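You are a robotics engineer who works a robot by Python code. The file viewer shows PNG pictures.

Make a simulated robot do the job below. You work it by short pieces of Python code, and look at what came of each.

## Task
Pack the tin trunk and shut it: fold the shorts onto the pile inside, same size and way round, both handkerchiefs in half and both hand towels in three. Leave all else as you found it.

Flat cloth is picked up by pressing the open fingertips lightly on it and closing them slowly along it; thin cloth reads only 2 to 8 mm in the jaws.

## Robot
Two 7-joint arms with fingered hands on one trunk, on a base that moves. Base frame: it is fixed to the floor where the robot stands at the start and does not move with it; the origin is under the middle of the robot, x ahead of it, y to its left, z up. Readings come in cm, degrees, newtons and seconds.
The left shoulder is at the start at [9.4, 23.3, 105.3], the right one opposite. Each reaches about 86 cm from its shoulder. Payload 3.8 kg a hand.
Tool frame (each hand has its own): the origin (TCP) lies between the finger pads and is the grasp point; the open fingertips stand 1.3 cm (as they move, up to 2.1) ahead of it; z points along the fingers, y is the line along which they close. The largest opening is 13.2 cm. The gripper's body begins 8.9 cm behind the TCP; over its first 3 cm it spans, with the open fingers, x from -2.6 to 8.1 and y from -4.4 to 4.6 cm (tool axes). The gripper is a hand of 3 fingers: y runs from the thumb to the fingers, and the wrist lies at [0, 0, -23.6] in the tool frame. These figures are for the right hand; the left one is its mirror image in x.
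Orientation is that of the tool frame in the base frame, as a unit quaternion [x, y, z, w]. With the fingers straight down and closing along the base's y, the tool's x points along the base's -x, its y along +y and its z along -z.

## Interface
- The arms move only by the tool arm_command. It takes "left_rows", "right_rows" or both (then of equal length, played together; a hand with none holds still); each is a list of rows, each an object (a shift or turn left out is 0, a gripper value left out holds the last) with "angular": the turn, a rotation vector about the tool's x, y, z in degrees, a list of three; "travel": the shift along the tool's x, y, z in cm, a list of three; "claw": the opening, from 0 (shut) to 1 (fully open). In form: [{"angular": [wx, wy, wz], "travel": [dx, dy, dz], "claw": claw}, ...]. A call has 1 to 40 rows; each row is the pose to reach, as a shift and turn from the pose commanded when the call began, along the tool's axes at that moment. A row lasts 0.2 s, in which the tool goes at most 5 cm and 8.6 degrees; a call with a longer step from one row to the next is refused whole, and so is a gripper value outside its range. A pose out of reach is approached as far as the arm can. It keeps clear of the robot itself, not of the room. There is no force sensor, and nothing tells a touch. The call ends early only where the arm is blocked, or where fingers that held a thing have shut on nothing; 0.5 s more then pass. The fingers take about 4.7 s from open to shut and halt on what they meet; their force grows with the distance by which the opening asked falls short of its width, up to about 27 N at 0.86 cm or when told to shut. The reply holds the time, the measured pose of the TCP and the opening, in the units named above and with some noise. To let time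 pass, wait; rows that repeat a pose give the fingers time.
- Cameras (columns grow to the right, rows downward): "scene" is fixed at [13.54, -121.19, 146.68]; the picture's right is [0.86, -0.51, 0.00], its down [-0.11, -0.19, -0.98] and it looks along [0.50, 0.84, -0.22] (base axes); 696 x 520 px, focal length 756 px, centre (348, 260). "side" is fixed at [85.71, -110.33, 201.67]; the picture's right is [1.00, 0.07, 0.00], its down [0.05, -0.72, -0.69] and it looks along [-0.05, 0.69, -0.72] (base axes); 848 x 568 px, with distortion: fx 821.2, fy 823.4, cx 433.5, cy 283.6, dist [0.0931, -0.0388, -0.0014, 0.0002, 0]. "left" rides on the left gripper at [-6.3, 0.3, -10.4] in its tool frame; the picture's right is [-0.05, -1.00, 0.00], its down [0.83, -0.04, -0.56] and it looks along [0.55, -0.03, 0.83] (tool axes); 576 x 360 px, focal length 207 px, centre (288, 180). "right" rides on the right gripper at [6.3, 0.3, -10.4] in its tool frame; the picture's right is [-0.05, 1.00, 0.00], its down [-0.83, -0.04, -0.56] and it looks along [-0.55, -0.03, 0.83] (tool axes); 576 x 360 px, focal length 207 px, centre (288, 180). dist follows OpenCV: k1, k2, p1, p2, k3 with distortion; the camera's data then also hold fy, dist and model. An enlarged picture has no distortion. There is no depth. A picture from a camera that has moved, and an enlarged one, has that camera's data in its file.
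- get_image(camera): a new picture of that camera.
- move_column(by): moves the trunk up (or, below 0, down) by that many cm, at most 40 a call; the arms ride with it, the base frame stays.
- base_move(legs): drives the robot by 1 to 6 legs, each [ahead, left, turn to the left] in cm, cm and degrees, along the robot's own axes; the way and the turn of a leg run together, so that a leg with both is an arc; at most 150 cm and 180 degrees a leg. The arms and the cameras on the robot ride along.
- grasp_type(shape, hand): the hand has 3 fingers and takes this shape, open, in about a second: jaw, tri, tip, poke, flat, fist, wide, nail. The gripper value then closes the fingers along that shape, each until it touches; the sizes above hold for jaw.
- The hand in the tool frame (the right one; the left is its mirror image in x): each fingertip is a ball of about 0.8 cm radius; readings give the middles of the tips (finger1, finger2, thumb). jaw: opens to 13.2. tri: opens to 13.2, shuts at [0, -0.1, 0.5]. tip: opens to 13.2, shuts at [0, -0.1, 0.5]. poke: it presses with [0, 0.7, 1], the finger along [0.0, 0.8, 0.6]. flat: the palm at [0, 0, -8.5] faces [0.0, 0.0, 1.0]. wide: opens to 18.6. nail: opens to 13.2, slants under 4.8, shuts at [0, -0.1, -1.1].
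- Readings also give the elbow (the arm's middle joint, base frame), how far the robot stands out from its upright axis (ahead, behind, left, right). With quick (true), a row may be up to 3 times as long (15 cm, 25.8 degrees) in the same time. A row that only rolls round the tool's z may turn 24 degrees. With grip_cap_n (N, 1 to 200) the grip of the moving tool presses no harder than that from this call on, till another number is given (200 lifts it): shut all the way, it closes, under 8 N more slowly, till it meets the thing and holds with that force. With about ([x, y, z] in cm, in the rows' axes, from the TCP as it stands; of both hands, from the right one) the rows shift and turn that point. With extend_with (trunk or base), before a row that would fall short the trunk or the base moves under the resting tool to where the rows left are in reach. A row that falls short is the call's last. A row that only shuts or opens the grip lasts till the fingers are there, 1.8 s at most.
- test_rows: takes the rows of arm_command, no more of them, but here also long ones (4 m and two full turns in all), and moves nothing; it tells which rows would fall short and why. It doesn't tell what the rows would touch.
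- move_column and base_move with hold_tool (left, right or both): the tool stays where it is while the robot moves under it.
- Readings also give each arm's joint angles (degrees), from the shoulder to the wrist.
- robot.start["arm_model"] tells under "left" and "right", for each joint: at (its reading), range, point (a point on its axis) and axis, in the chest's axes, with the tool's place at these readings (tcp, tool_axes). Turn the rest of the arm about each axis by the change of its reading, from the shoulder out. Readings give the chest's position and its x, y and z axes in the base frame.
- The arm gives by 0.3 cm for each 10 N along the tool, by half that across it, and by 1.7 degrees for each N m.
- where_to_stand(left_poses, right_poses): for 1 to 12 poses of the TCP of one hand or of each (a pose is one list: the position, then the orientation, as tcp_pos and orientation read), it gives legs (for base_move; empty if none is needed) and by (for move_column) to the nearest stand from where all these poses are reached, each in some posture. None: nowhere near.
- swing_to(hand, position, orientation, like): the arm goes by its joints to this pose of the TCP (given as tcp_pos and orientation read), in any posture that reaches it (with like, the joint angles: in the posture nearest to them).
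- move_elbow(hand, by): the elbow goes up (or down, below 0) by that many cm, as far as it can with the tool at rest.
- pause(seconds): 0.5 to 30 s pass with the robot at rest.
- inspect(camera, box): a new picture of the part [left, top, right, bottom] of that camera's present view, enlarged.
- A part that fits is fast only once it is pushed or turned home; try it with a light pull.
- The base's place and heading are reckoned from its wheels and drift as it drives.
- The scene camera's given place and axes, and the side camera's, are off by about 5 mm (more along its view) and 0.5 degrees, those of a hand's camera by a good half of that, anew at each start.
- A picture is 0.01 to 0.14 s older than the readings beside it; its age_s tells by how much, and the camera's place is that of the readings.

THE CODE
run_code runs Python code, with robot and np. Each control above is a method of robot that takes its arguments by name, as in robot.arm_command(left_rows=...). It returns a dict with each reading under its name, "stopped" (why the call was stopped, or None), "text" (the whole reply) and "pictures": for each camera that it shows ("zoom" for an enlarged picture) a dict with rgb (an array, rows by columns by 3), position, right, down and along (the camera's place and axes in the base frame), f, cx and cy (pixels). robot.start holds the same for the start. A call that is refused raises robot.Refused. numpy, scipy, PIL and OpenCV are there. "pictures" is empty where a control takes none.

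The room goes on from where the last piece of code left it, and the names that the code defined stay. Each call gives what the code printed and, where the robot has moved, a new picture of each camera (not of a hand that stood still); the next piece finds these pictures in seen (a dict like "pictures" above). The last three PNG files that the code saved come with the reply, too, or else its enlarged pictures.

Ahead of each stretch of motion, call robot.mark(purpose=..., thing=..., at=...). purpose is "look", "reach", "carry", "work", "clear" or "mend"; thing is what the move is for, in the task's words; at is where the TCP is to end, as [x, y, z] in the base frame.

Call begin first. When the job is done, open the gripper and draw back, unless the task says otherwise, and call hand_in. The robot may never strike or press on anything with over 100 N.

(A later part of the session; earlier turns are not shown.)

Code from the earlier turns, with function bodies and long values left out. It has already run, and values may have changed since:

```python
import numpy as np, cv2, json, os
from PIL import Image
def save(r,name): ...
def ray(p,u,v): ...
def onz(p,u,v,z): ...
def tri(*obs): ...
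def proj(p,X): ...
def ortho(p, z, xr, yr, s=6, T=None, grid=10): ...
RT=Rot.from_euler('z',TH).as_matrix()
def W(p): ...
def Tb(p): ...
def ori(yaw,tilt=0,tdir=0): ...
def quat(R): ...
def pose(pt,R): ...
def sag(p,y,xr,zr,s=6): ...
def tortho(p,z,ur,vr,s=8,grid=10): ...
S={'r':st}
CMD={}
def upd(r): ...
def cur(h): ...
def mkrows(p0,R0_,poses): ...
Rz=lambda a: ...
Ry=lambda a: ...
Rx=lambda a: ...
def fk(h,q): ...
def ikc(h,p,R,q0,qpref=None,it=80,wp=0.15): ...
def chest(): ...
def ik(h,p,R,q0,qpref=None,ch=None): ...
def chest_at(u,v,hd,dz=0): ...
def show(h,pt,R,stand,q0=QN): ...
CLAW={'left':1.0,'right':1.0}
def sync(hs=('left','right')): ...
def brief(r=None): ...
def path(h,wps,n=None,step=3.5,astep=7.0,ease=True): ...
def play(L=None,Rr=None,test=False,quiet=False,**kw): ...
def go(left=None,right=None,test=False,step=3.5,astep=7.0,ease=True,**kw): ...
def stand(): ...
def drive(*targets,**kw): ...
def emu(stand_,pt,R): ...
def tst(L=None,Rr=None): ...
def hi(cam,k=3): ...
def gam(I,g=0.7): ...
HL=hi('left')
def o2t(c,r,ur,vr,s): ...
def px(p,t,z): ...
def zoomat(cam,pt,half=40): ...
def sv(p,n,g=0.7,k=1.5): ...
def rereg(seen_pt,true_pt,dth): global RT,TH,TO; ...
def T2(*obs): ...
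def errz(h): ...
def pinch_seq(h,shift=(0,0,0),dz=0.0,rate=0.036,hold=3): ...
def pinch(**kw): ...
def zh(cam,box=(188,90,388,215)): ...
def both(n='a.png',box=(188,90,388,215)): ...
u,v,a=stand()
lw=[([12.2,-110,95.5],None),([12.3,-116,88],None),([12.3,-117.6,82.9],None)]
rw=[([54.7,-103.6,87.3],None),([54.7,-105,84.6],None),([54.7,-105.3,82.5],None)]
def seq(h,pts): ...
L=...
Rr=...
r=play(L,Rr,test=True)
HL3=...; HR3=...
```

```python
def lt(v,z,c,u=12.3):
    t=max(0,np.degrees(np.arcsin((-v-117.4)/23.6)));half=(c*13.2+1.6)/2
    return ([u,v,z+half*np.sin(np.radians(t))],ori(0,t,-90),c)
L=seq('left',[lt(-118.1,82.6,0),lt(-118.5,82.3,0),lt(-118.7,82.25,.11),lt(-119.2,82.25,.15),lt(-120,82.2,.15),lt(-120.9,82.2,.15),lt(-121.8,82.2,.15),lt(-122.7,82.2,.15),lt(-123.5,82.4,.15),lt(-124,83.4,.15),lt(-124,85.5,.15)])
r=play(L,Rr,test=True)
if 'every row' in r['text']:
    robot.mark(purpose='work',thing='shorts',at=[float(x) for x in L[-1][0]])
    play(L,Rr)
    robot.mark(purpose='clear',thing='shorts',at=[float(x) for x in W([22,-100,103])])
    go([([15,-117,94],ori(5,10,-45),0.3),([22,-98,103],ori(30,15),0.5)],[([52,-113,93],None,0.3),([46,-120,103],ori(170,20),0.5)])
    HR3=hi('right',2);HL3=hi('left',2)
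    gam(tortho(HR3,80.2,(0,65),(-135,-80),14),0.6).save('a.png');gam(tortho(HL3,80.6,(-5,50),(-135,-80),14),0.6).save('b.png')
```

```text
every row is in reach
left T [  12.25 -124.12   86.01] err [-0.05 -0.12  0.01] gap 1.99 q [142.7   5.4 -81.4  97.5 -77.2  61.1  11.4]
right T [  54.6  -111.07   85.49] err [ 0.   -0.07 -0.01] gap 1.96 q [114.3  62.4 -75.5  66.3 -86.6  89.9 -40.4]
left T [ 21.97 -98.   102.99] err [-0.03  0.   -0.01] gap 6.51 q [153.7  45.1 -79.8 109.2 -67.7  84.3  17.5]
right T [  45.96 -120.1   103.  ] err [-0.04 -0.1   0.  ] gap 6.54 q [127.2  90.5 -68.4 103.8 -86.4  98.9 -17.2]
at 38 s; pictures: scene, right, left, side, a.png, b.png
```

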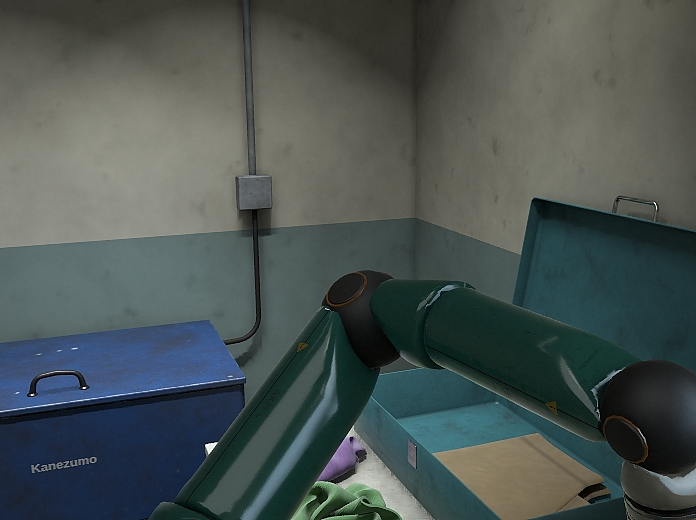

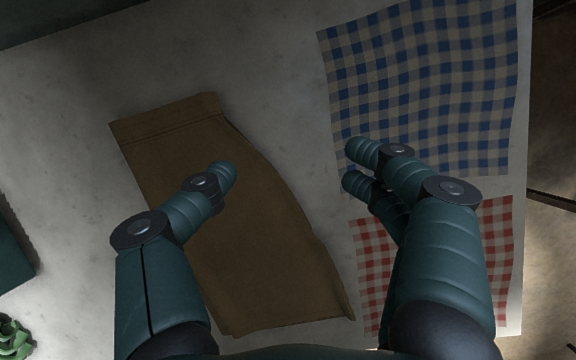

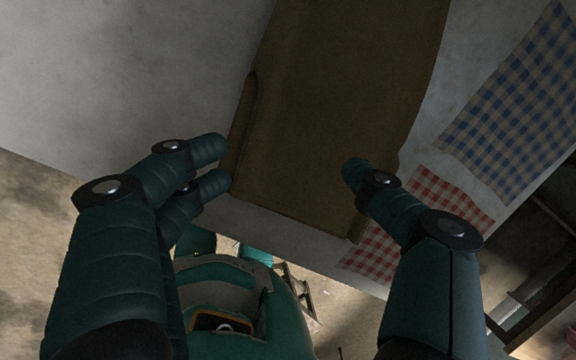

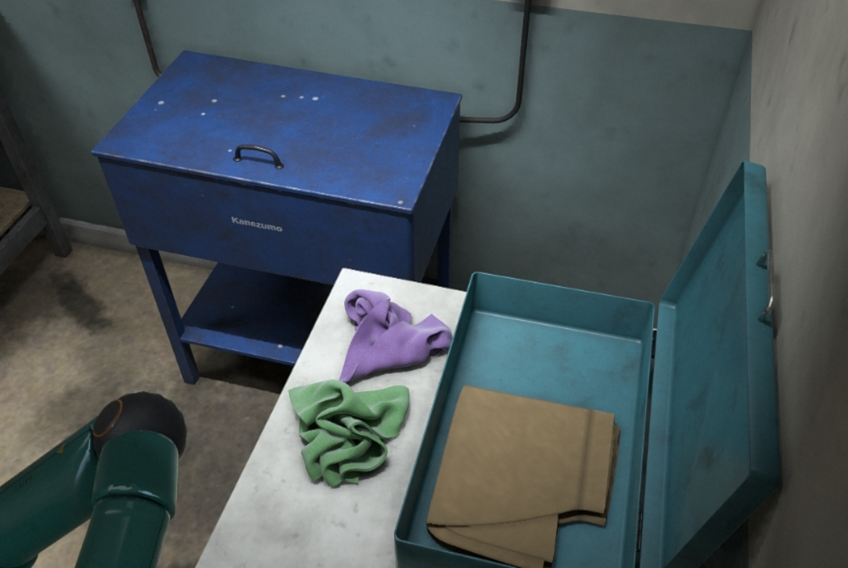

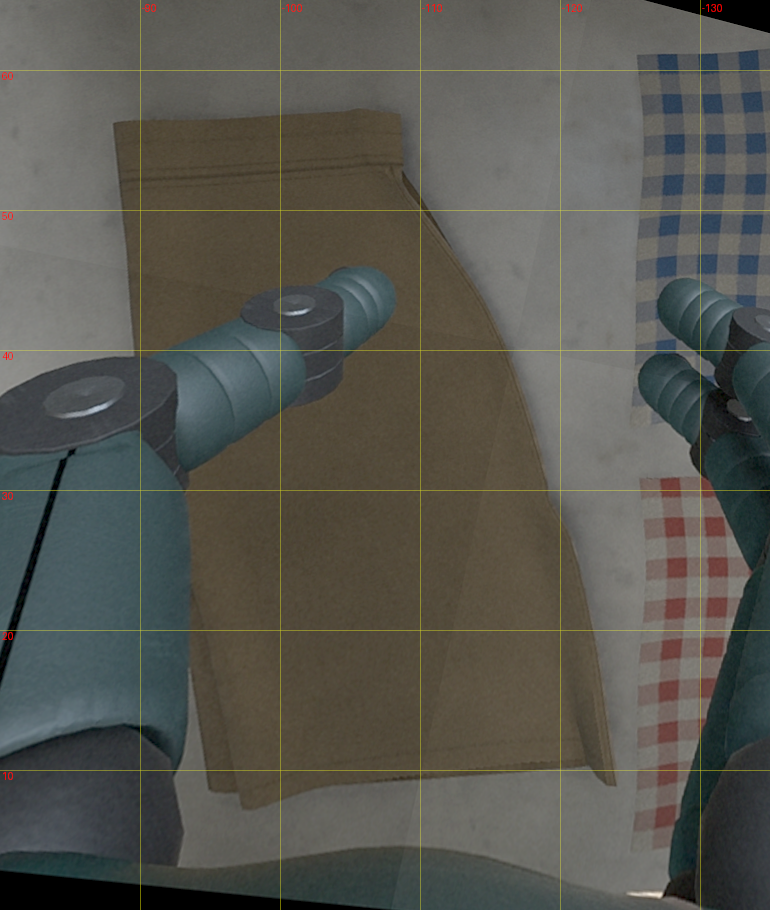

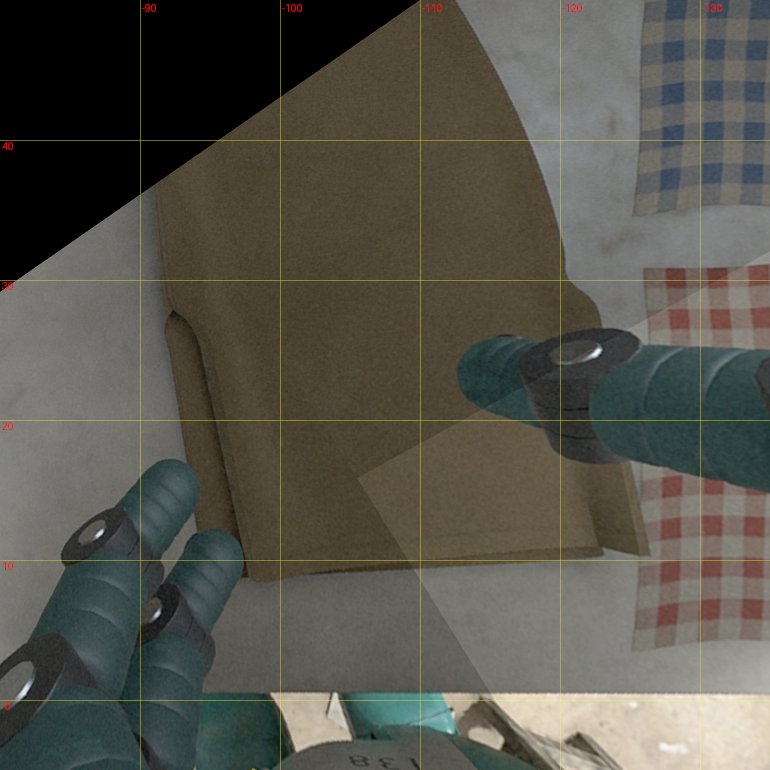

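```python
a=zoomat('right',[16,-121,81],50);b=zoomat('left',[16,-121,81],50)
gam(Image.fromarray(np.hstack([a['rgb'],b['rgb']])),0.6).save('a.png')
gR=((0,65),(-135,-80),14);gL=((-5,50),(-135,-80),14)
T2((HR3,*px(HR3,o2t(614,785,*gR),80.2)),(HL3,*px(HL3,o2t(650,555,*gL),80.6)))
T2((HR3,*px(HR3,o2t(243,808,*gR),80.2)),(HL3,*px(HL3,o2t(250,581,*gL),80.6)))
T2((HR3,*px(HR3,o2t(640,479,*gR),80.2)),(HL3,*px(HL3,o2t(644,269,*gL),80.6)))
T2((HR3,*px(HR3,o2t(632,427,*gR),80.2)),(HL3,*px(HL3,o2t(633,216,*gL),80.6)))
HR4=hi('right',3)
gam(tortho(HR4,80,(0,65),(-160,-115),16,5),0.6).save('b.png')
```

```text
[  11.62 -123.84   82.96] [0.33, 0.33]
[  8.58 -97.93  81.11] [0.19, 0.19]
[  30.88 -125.76   80.68] [0.17, 0.17]
[  34.61 -125.14   80.62] [0.06, 0.06]
at 38 s; pictures: a.png, b.png
```

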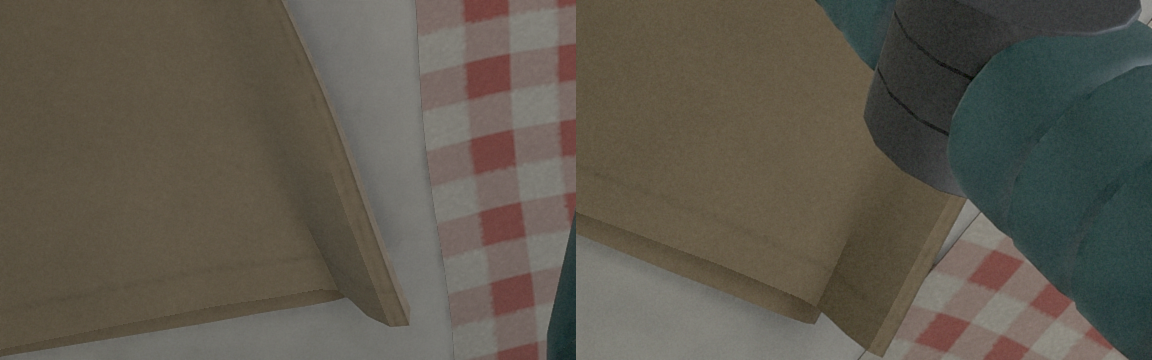

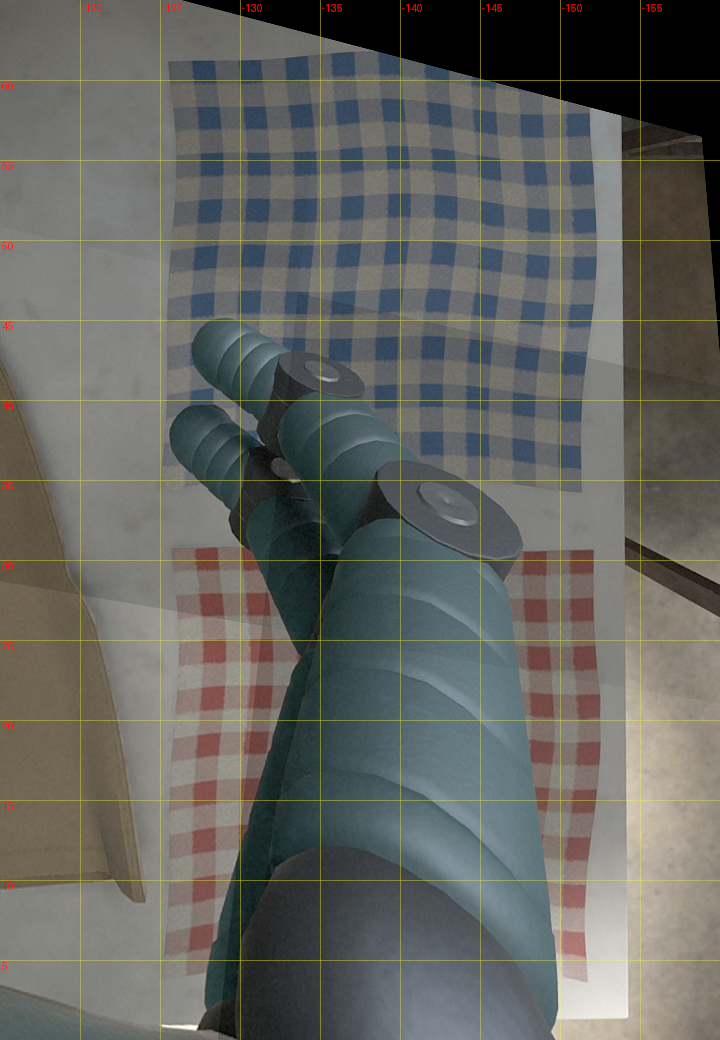

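```python
camR=dict(position=np.array([6.3,0.3,-10.4]),right=np.array([-0.05,1,0.]),down=np.array([-0.83,-0.04,-0.56]),along=np.array([-0.55,-0.03,0.83]),f=207.4,cx=288,cy=180)
def onx(p,u,v,x):
    o,d=ray(p,u,v);return o+d*(x-o[0])/d[0]
print('shut fingers',onx(camR,343,150,2.1),onx(camR,399,181,2.3),'thumb',onx(camR,256,179,0.9),onx(camR,189,212,1.1))
print('4.6 fingers',onx(camR,380,149,2.1),onx(camR,437,186,2.3),'thumb',onx(camR,214,179,0.9),onx(camR,152,222,1.1))
print('knuckle rims',onx(camR,357,152,2.1),onx(camR,425,186,2.3),onx(camR,165,220,1.1))
HS=hi('side',2)
# pile seen by the left hand camera on the way in
gam(tortho(HL,82.4,(25,60),(-62,0),16,5)).save('a.png')
```

```text
shut fingers [ 2.1  2.6 -1.8] [ 2.3  3.8 -4.7] thumb [ 0.9 -1.5 -2. ] [ 1.1 -3.8 -4.5]
4.6 fingers [ 2.1  4.2 -1.8] [ 2.3  4.8 -5.1] thumb [ 0.9 -3.7 -1.9] [ 1.1 -5.  -5. ]
knuckle rims [ 2.1  3.1 -2. ] [ 2.3  4.4 -5. ] [ 1.1 -4.5 -4.9]
at 38 s; pictures: a.png
```

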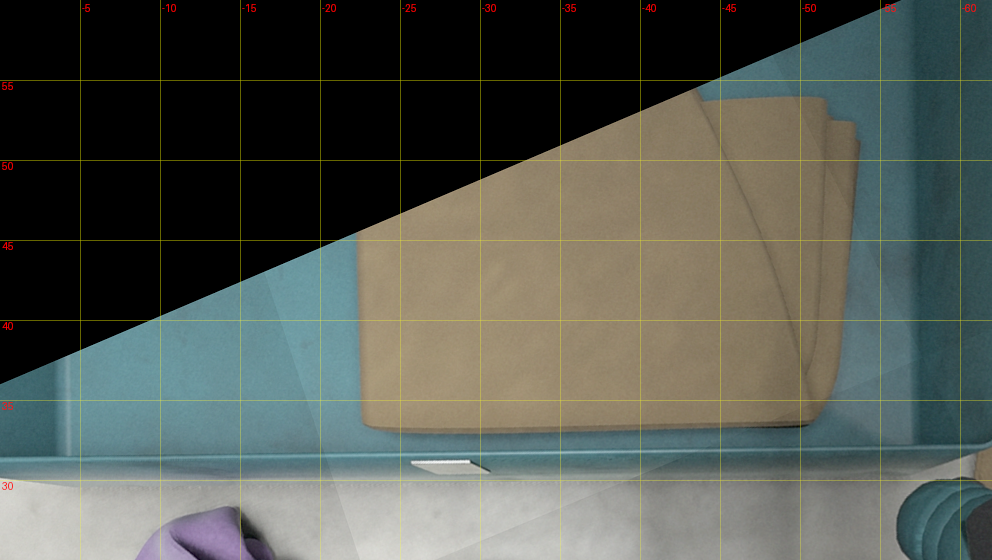

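```python
def touch(hs,dz=0.35,nmax=5,thr=0.1):
    for k in range(nmax):
        todo={h:[(CMD[h][0]-[0,0,dz],CMD[h][1],CLAW[h])] for h in hs if errz(h)<thr}
        if not todo:break
        play(todo.get('left'),todo.get('right'),quiet=True)
    brief()
lw=[([28,-96.5,92],ori(80,5),0.46),([29.4,-96.5,85.5],ori(93),0.46),([29.4,-96.5,82.1],None,None)]
rw=[([33,-117,92],ori(105,5),0.46),([30.4,-116,85.5],ori(93),0.46),([30.4,-116,82.0],None,None)]
r=go(lw,rw,test=True,step=2.5)
if 'every row' in r['text']:
    robot.mark(purpose='reach',thing='shorts',at=[float(x) for x in W([29.4,-96.5,81.7])])
    go(lw,rw,step=2.5);touch(['left','right']);both(box=(138,70,438,258))
```

```text
every row is in reach
left T [ 29.37 -96.59  82.1 ] err [-0.03 -0.09  0.  ] gap 6.16 q [136.3  32.2 -98.4  91.3 -70.9  71.1  65.4]
right T [  30.4  -116.13   81.94] err [ 0.   -0.13 -0.06] gap 6.05 q [112.5  89.3 -81.4 130.3 -83.8  79.5  83.4]
left T [ 29.39 -96.64  81.92] err [-0.01 -0.14  0.17] gap 6.09 q [136.6  32.  -99.3  91.2 -70.4  70.2  65.1]
right T [  30.36 -116.05   81.46] err [-0.04 -0.05  0.16] gap 6.09 q [111.8  88.9 -81.7 130.2 -84.5  78.9  83.5]
at 42 s; pictures: scene, right, left, side, a.png
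```

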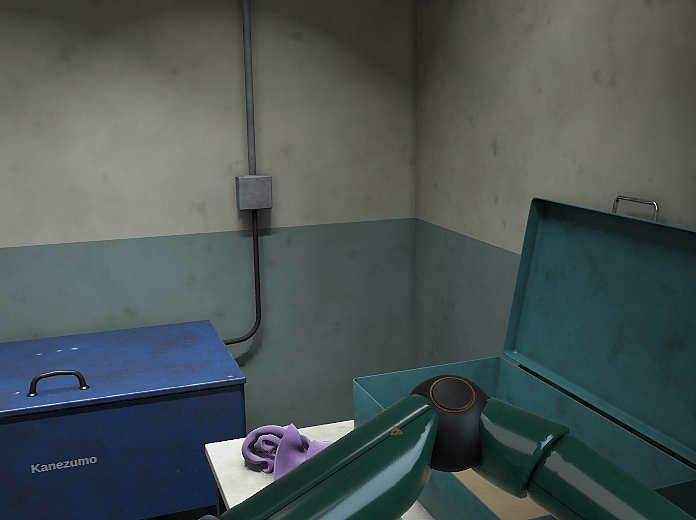

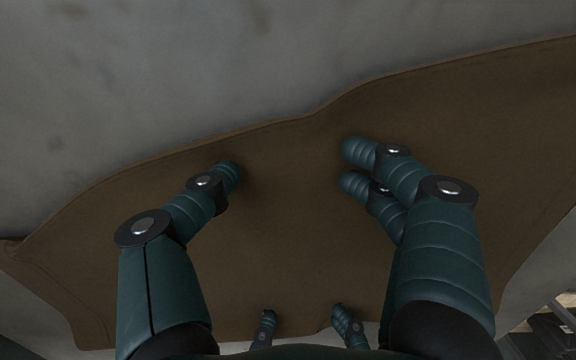

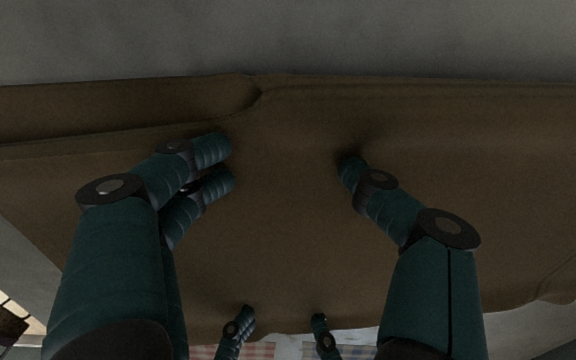

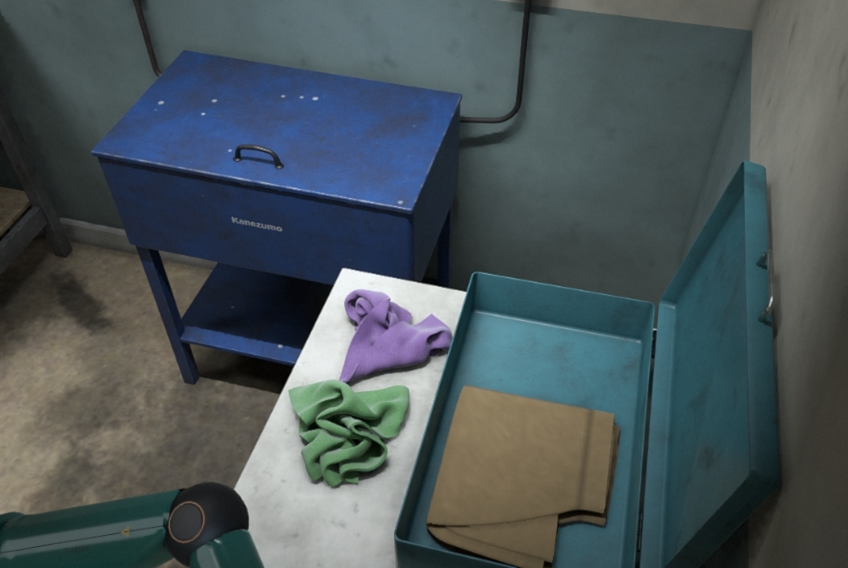

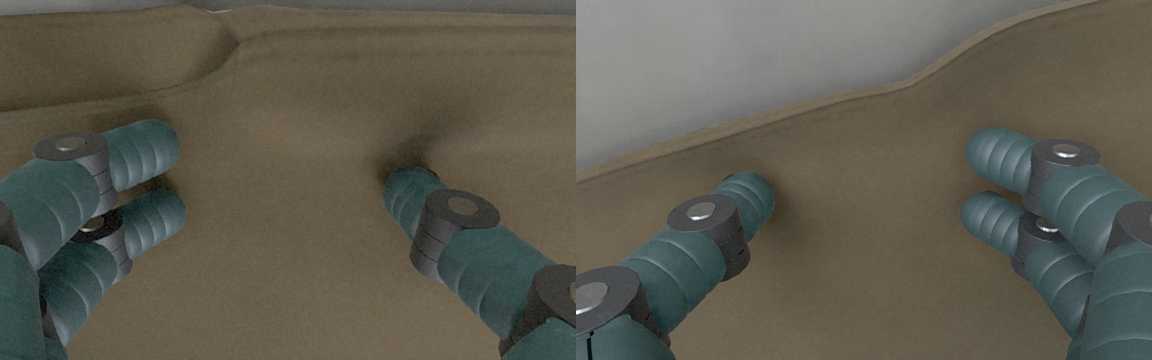

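```python
robot.mark(purpose='work',thing='shorts',at=[float(x) for x in CMD['left'][0]])
pinch(left=dict(dz=-0.1,rate=0.03),right=dict(dz=-0.1,rate=0.03))
print(S['r']['left_fingertips'],S['r']['right_fingertips']);both(box=(168,40,408,220))
```

```text
left T [ 29.38 -96.55  81.73] err [-0.02 -0.05  0.08] gap 1.15 q [136.5  32.  -99.5  91.4 -70.7  70.1  65.3]
right T [  30.39 -116.04   81.35] err [-0.01 -0.04  0.15] gap 1.01 q [111.6  88.9 -81.7 130.2 -84.8  78.8  83.7]
[[-1.21, 0.88, 0.35], [1.21, 0.76, 0.33], [0.03, -0.74, 0.12]] [[1.23, 0.88, 0.29], [-1.11, 0.82, 0.28], [-0.08, -0.73, 0.17]]
at 47 s; pictures: scene, right, left, side, a.png
```

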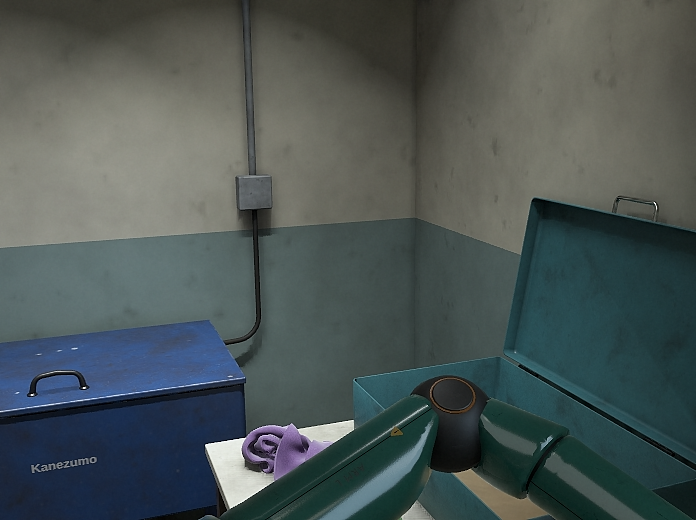

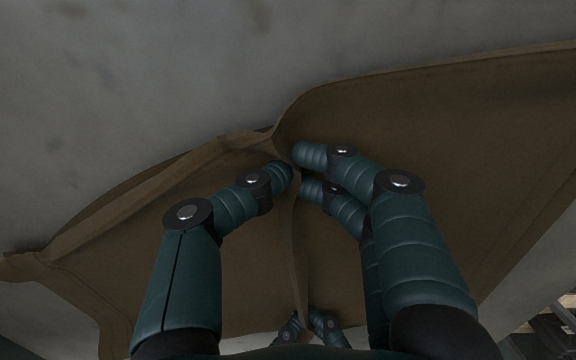

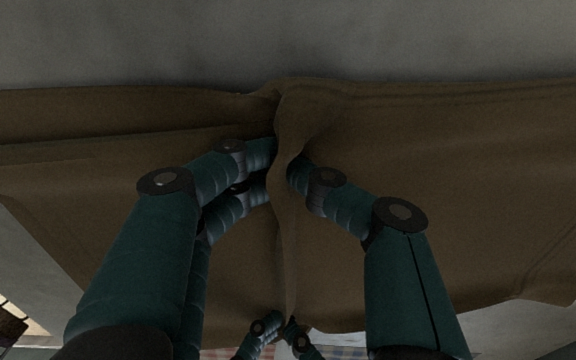

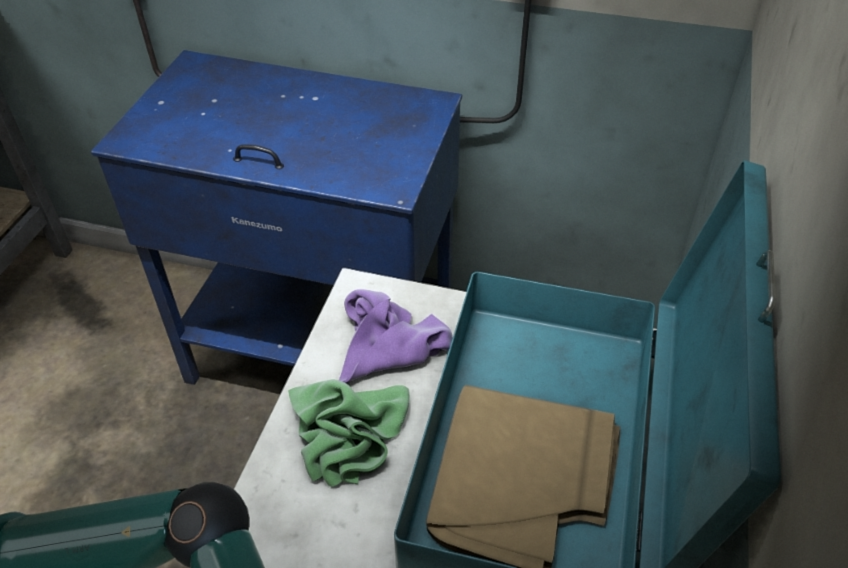

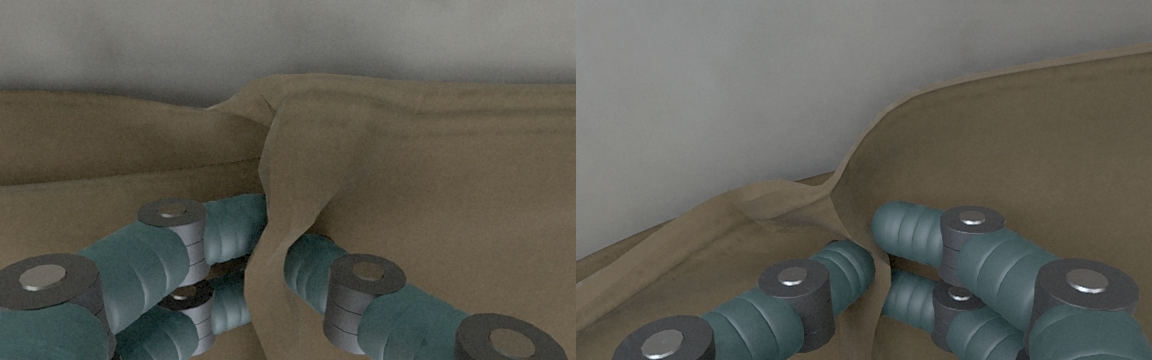

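```python
robot.mark(purpose='carry',thing='shorts',at=[float(x) for x in W([29.4,-96.5,87])])
go([([29.4,-96.5,87],None)],[([30.4,-116,86.6],None)],step=1.2)
both(box=(128,10,448,210))
```

```text
left T [ 29.42 -96.57  87.06] err [ 0.02 -0.07  0.06] gap 1.15 q [140.4  34.  -96.1  90.5 -66.7  75.3  63.6]
right T [  30.4  -116.05   86.57] err [-0.   -0.05 -0.03] gap 0.88 q [116.4  90.6 -77.1 129.3 -77.4  85.1  82.3]
at 49 s; pictures: scene, right, left, side, a.png
```

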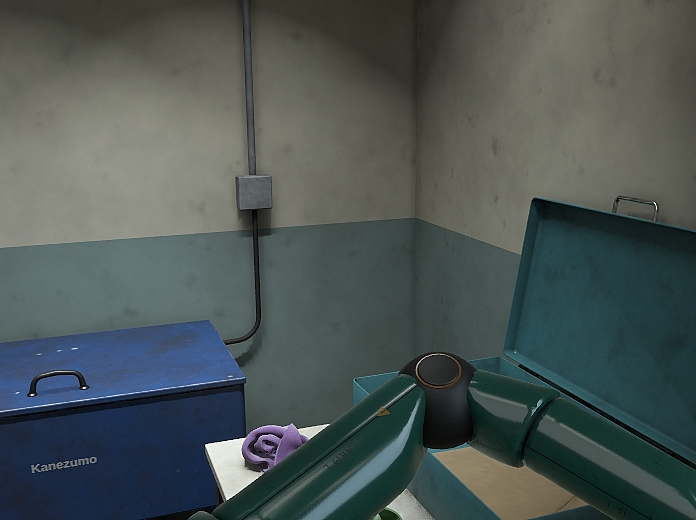

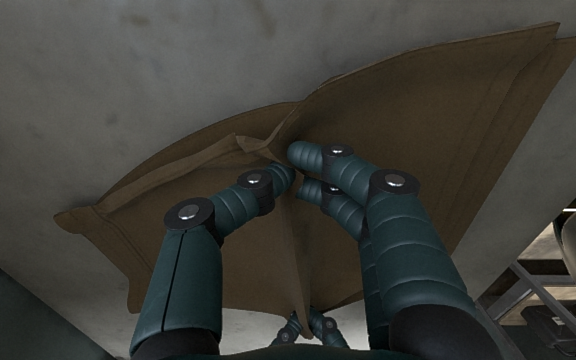

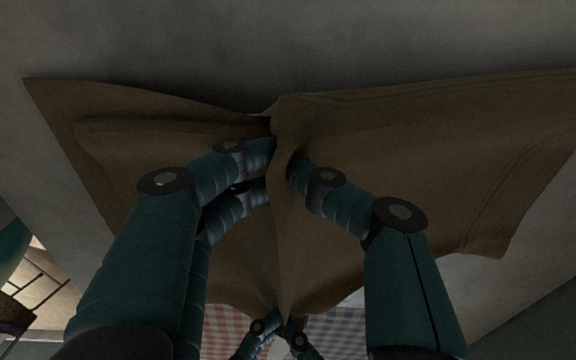

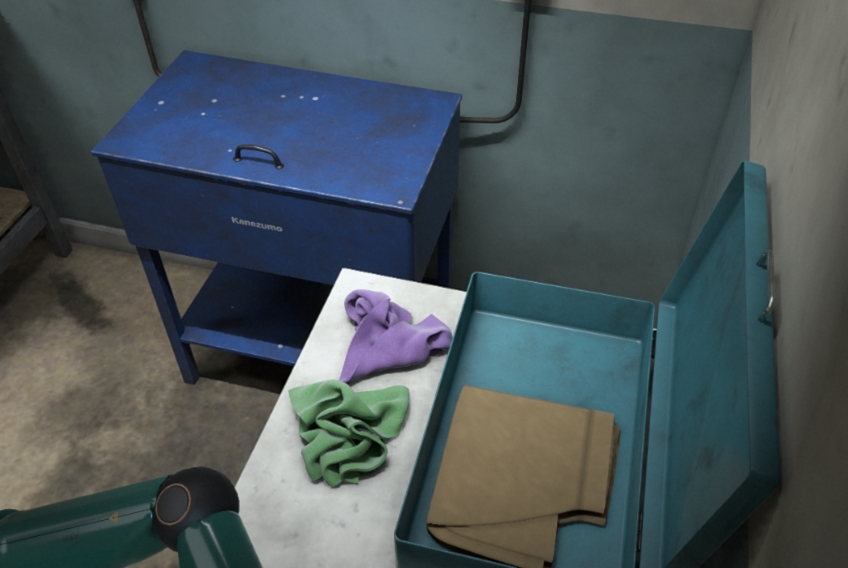

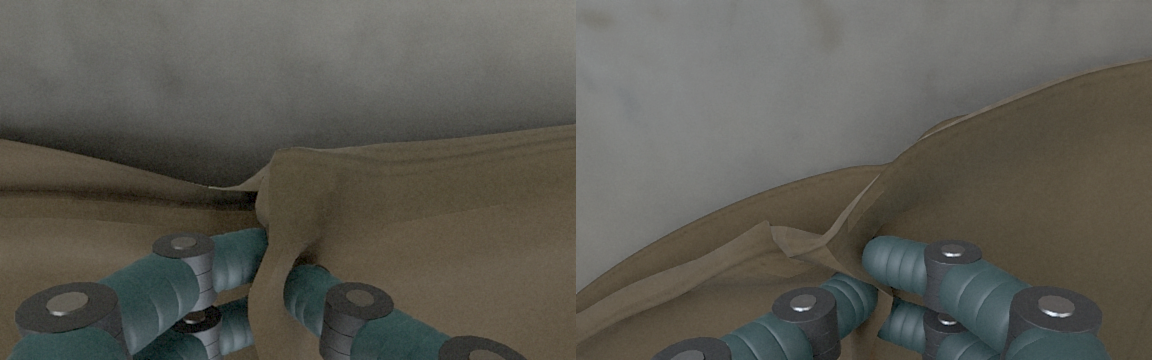

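```python
robot.mark(purpose='mend',thing='shorts',at=[float(x) for x in W([29.4,-96.5,81.9])])
go([([29.4,-96.5,81.85],None)],[([30.4,-116,81.45],None)],step=1.5,quiet=True)
cs=[0.1,0.14,0.18,0.22,0.26,0.3,0.34,0.38,0.42,0.46,0.5,0.5]
play([(*CMD['left'],c) for c in cs],[(*CMD['right'],c) for c in cs])
lw=[([29.6,-96,85],None),([30.5,-94.5,89.5],ori(50),0.45),([31,-93.5,89],ori(5),0.42)]
rw=[([30.6,-116.3,84.6],None),([31.5,-117,89.5],ori(140),0.45),([32,-117.2,89],ori(185),0.42)]
r=go(lw,rw,test=True)
if 'every row' in r['text']:
    go(lw,rw)
    HR3=hi('right',2);HL3=hi('left',2)
    a=gam(tortho(HL3,80.6,(5,45),(-110,-80),18,5),0.6);b=gam(tortho(HR3,80.3,(5,45),(-130,-100),18,5),0.6)
    Image.fromarray(np.hstack([a,b])).save('a.png')
```

```text
left T [ 29.34 -96.59  81.94] err [-0.06 -0.09  0.09] gap 5.49 q [136.1  32.1 -98.6  91.3 -71.   70.9  65.3]
right T [  30.27 -116.02   81.49] err [-0.13 -0.02  0.04] gap 5.49 q [110.   88.8 -79.5 130.3 -84.6  79.6  83.6]
every row is in reach
left T [ 31.02 -93.57  89.03] err [ 0.02 -0.07  0.03] gap 5.49 q [134.   37.2 -86.3  87.7 -72.5  84.6 -27.4]
right T [  31.98 -117.28   88.98] err [-0.02 -0.08 -0.02] gap 5.63 q [113.3  92.3 -70.1 125.6 -74.8  89.4 -14.4]
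at 60 s; pictures: scene, right, left, side, a.png
```

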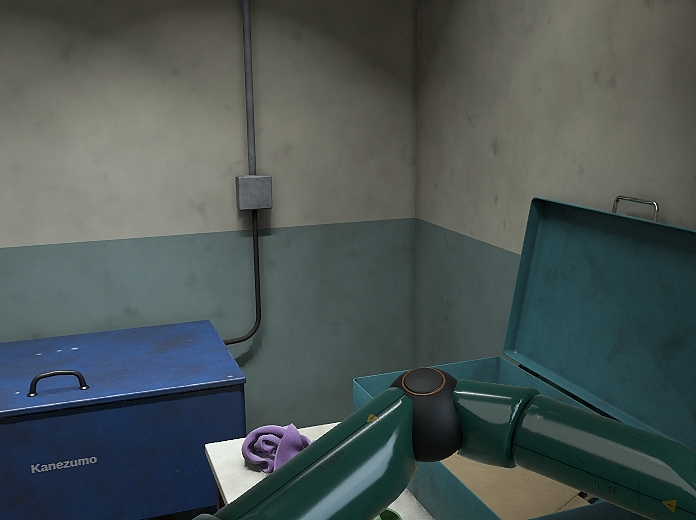

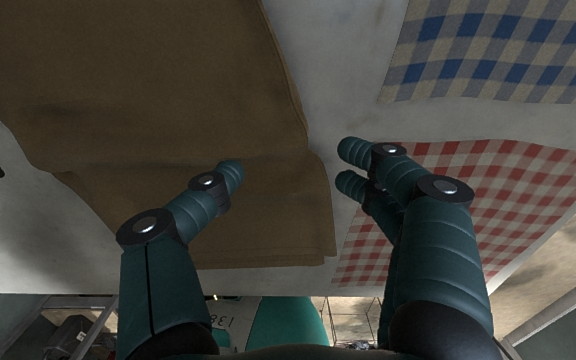

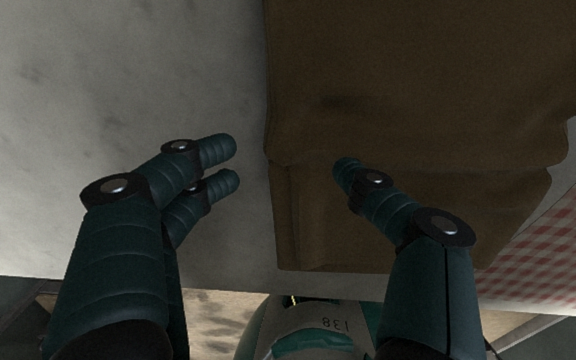

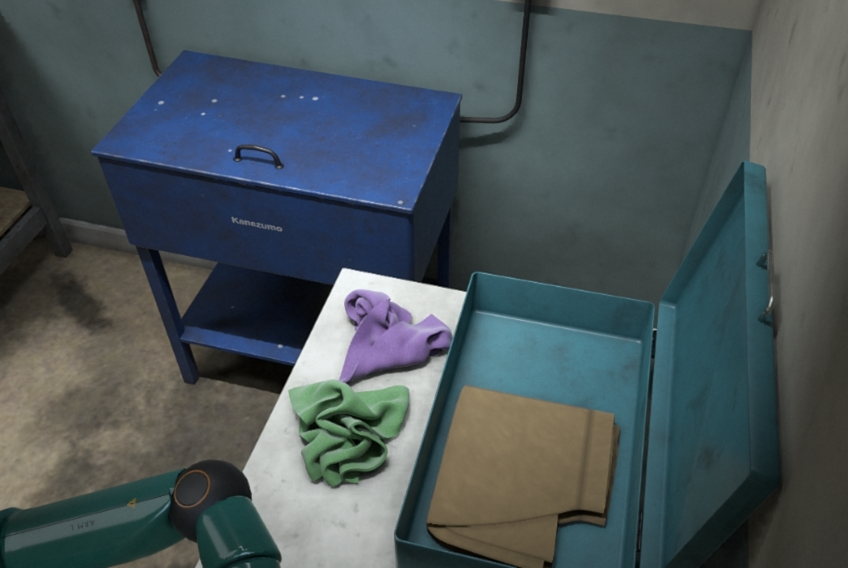

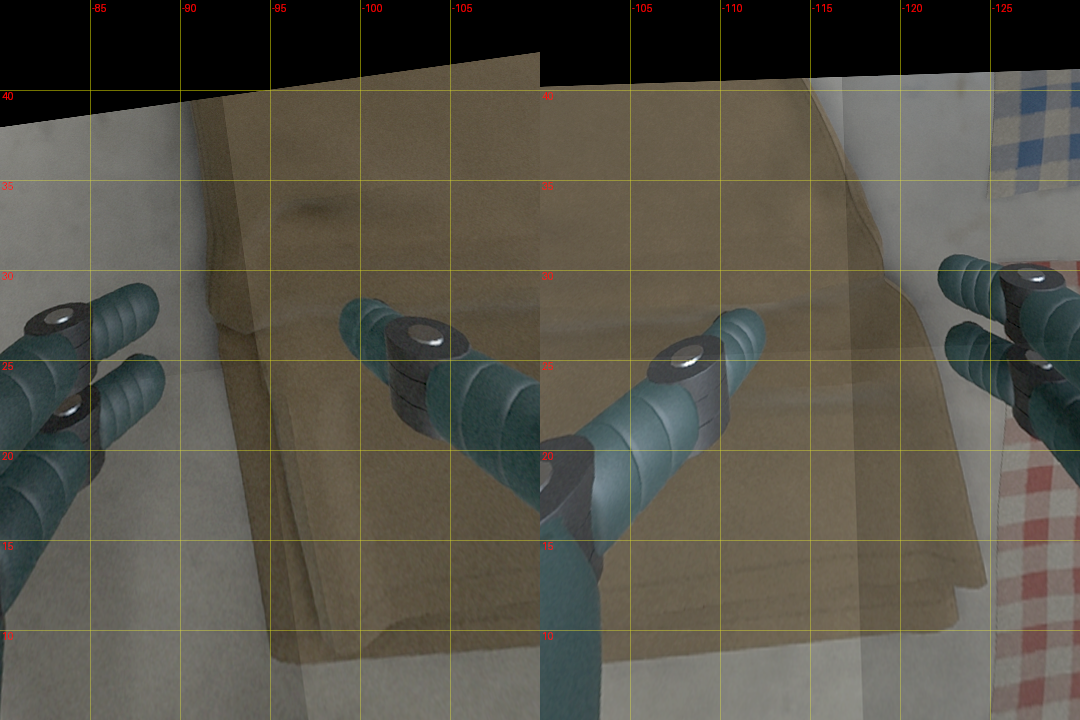

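```python
robot.mark(purpose='reach',thing='shorts',at=[float(x) for x in W([31.4,-92.9,81.5])])
go([([31.4,-92.9,84],ori(3,4,-90),0.27),([31.4,-92.9,81.7],None,0.27)],[([32.4,-117,84],ori(190,4,90),0.33),([32.4,-117,81.25],None,0.33)],step=1.8)
touch(['left','right'],dz=0.3,thr=0.2);both()
```

```text
left T [ 31.36 -93.02  81.75] err [-0.04 -0.12  0.05] gap 3.5 q [125.8  37.9 -88.   89.6 -77.8  76.6 -30.1]
right T [  32.4  -117.05   81.28] err [ 0.   -0.05  0.03] gap 4.3 q [104.8  92.5 -76.  127.4 -84.2  75.9 -20.4]
left T [ 31.33 -92.97  81.66] err [-0.07 -0.07  0.26] gap 3.53 q [125.7  37.9 -88.   89.7 -78.   76.5 -30. ]
right T [  32.4  -117.04   81.23] err [ 0.   -0.04  0.28] gap 4.38 q [104.7  92.4 -75.9 127.5 -84.5  75.9 -20.2]
at 62 s; pictures: scene, right, left, side, a.png
```

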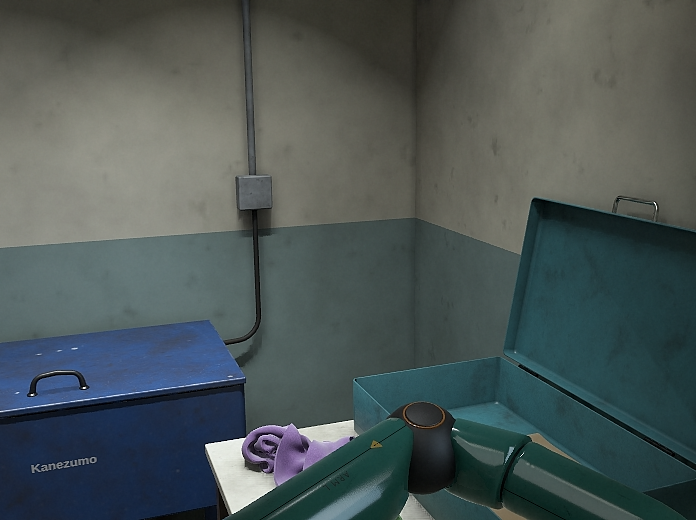

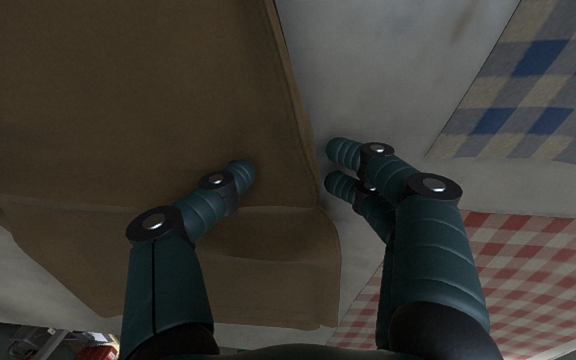

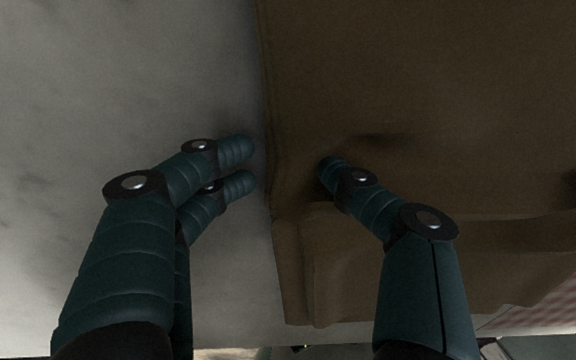

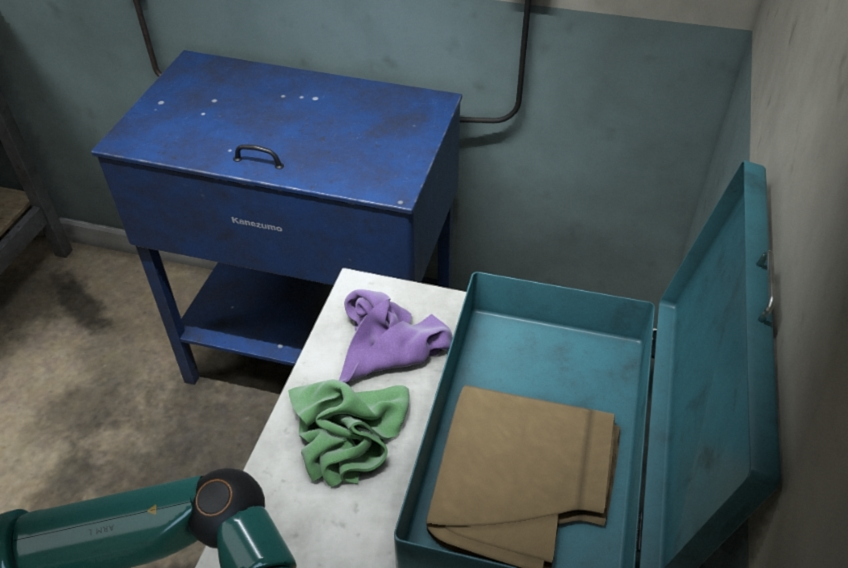

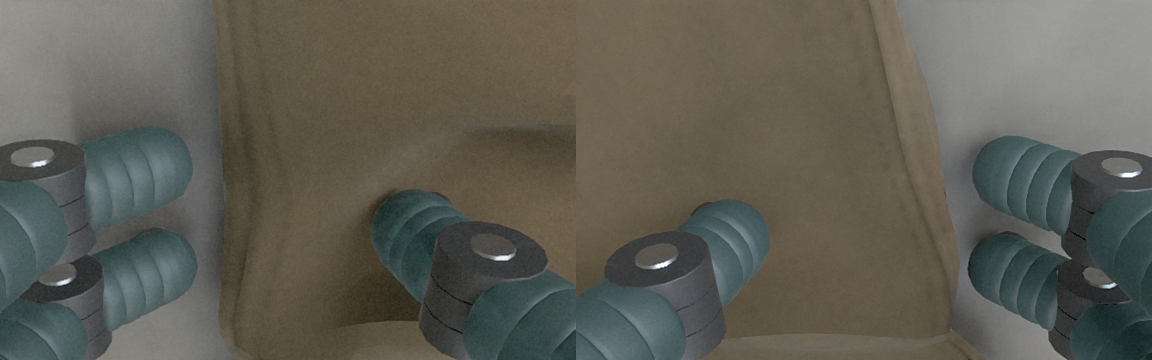

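```python
def edge_seq(h,yaw,tdir,t0,t1,shift,dz=0.0,rate=0.03,hold=3,n=None):
    p,R=CMD[h];c0=CLAW[h]
    cs=(list(np.arange(c0-rate,0.085,-rate)) if n is None else list(np.linspace(c0,0.095,n+1)[1:]))+[0.0];out=[]
    d=np.array([np.cos(np.radians(tdir)),np.sin(np.radians(tdir)),0])
    for c in cs:
        f=min(1,(c0-c)/(c0-0.05));out.append((p+RT@d*shift*f+[0,0,dz],ori(yaw,t0+(t1-t0)*f,tdir),float(c)))
    return out+[out[-1]]*hold
robot.mark(purpose='work',thing='shorts',at=[float(x) for x in W([31.4,-94.2,81.5])])
play(edge_seq('left',3,-87,4,11,1.2,n=8),edge_seq('right',190,100,4,11,1.6,n=8))
print(S['r']['left_fingertips'],S['r']['right_fingertips']);both()
```

```text
left T [ 31.45 -94.19  81.47] err [-0.02 -0.09  0.07] gap 0.98 q [123.8  40.2 -86.7  90.9 -75.7  71.3 -32.1]
right T [  32.14 -115.54   81.02] err [ 0.02 -0.12  0.07] gap 1.05 q [102.2  94.5 -74.8 126.8 -80.4  68.6 -24.4]
[[-1.23, 0.72, 0.32], [1.17, 0.81, 0.3], [0.02, -0.72, 0.04]] [[1.19, 0.85, 0.36], [-1.26, 0.87, 0.26], [-0.07, -0.62, -0.02]]
at 64 s; pictures: scene, right, left, side, a.png
```

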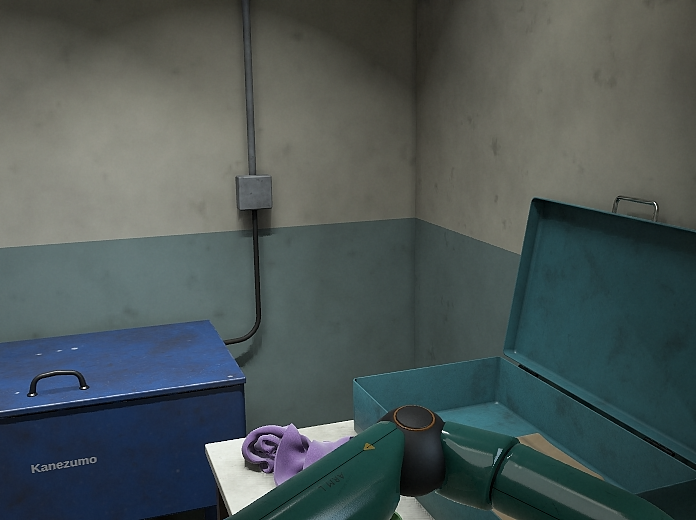

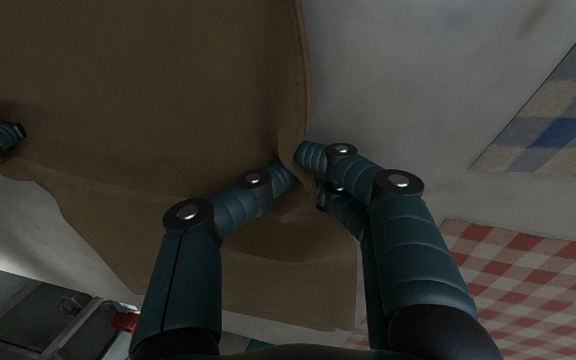

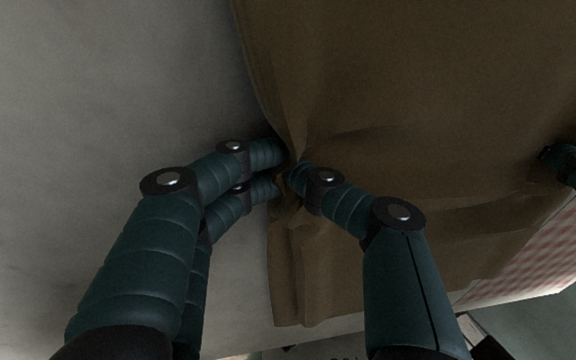

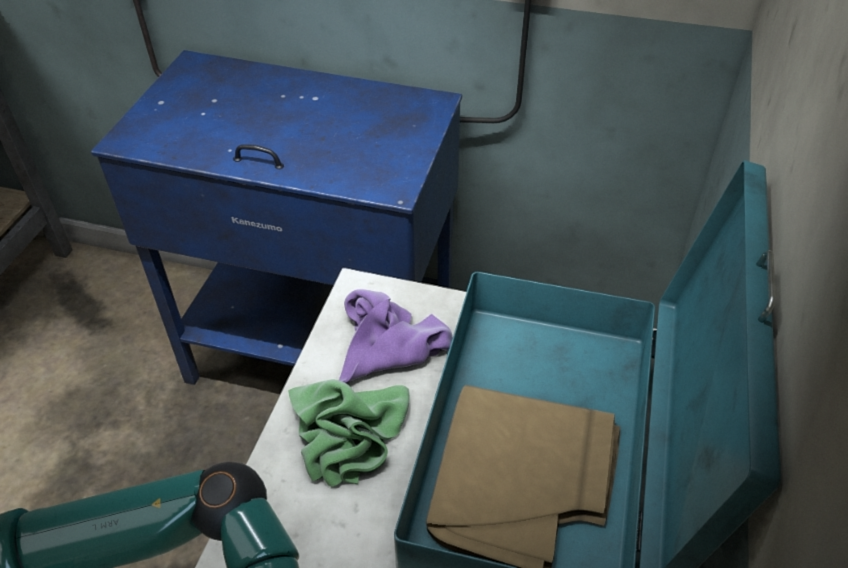

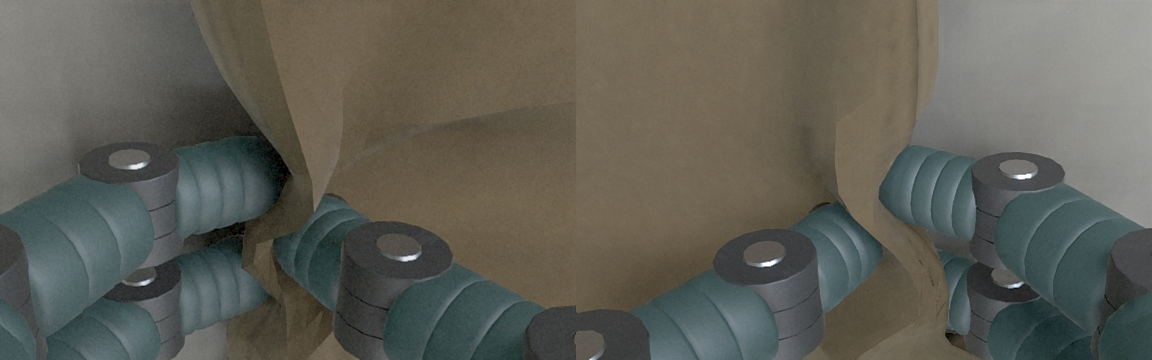

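```python
robot.mark(purpose='carry',thing='shorts',at=[float(x) for x in W([31.4,-94,90])])
go([([31.4,-94.1,84],None),([31.4,-94.0,90],ori(3,18,-87))],[([32.1,-115.6,83.6],None),([32.3,-115.8,89.6],ori(186,18,95))],step=1.4)
both(box=(128,40,448,240))
```

```text
left T [ 31.45 -94.1   90.07] err [ 0.05 -0.1   0.07] gap 0.91 q [126.7  45.6 -78.9  90.8 -67.6  75.6 -35.4]
right T [  32.3  -115.84   89.59] err [-0.   -0.04 -0.01] gap 0.73 q [106.8 102.2 -67.1 125.7 -66.7  72.  -26.9]
at 66 s; pictures: scene, right, left, side, a.png
```

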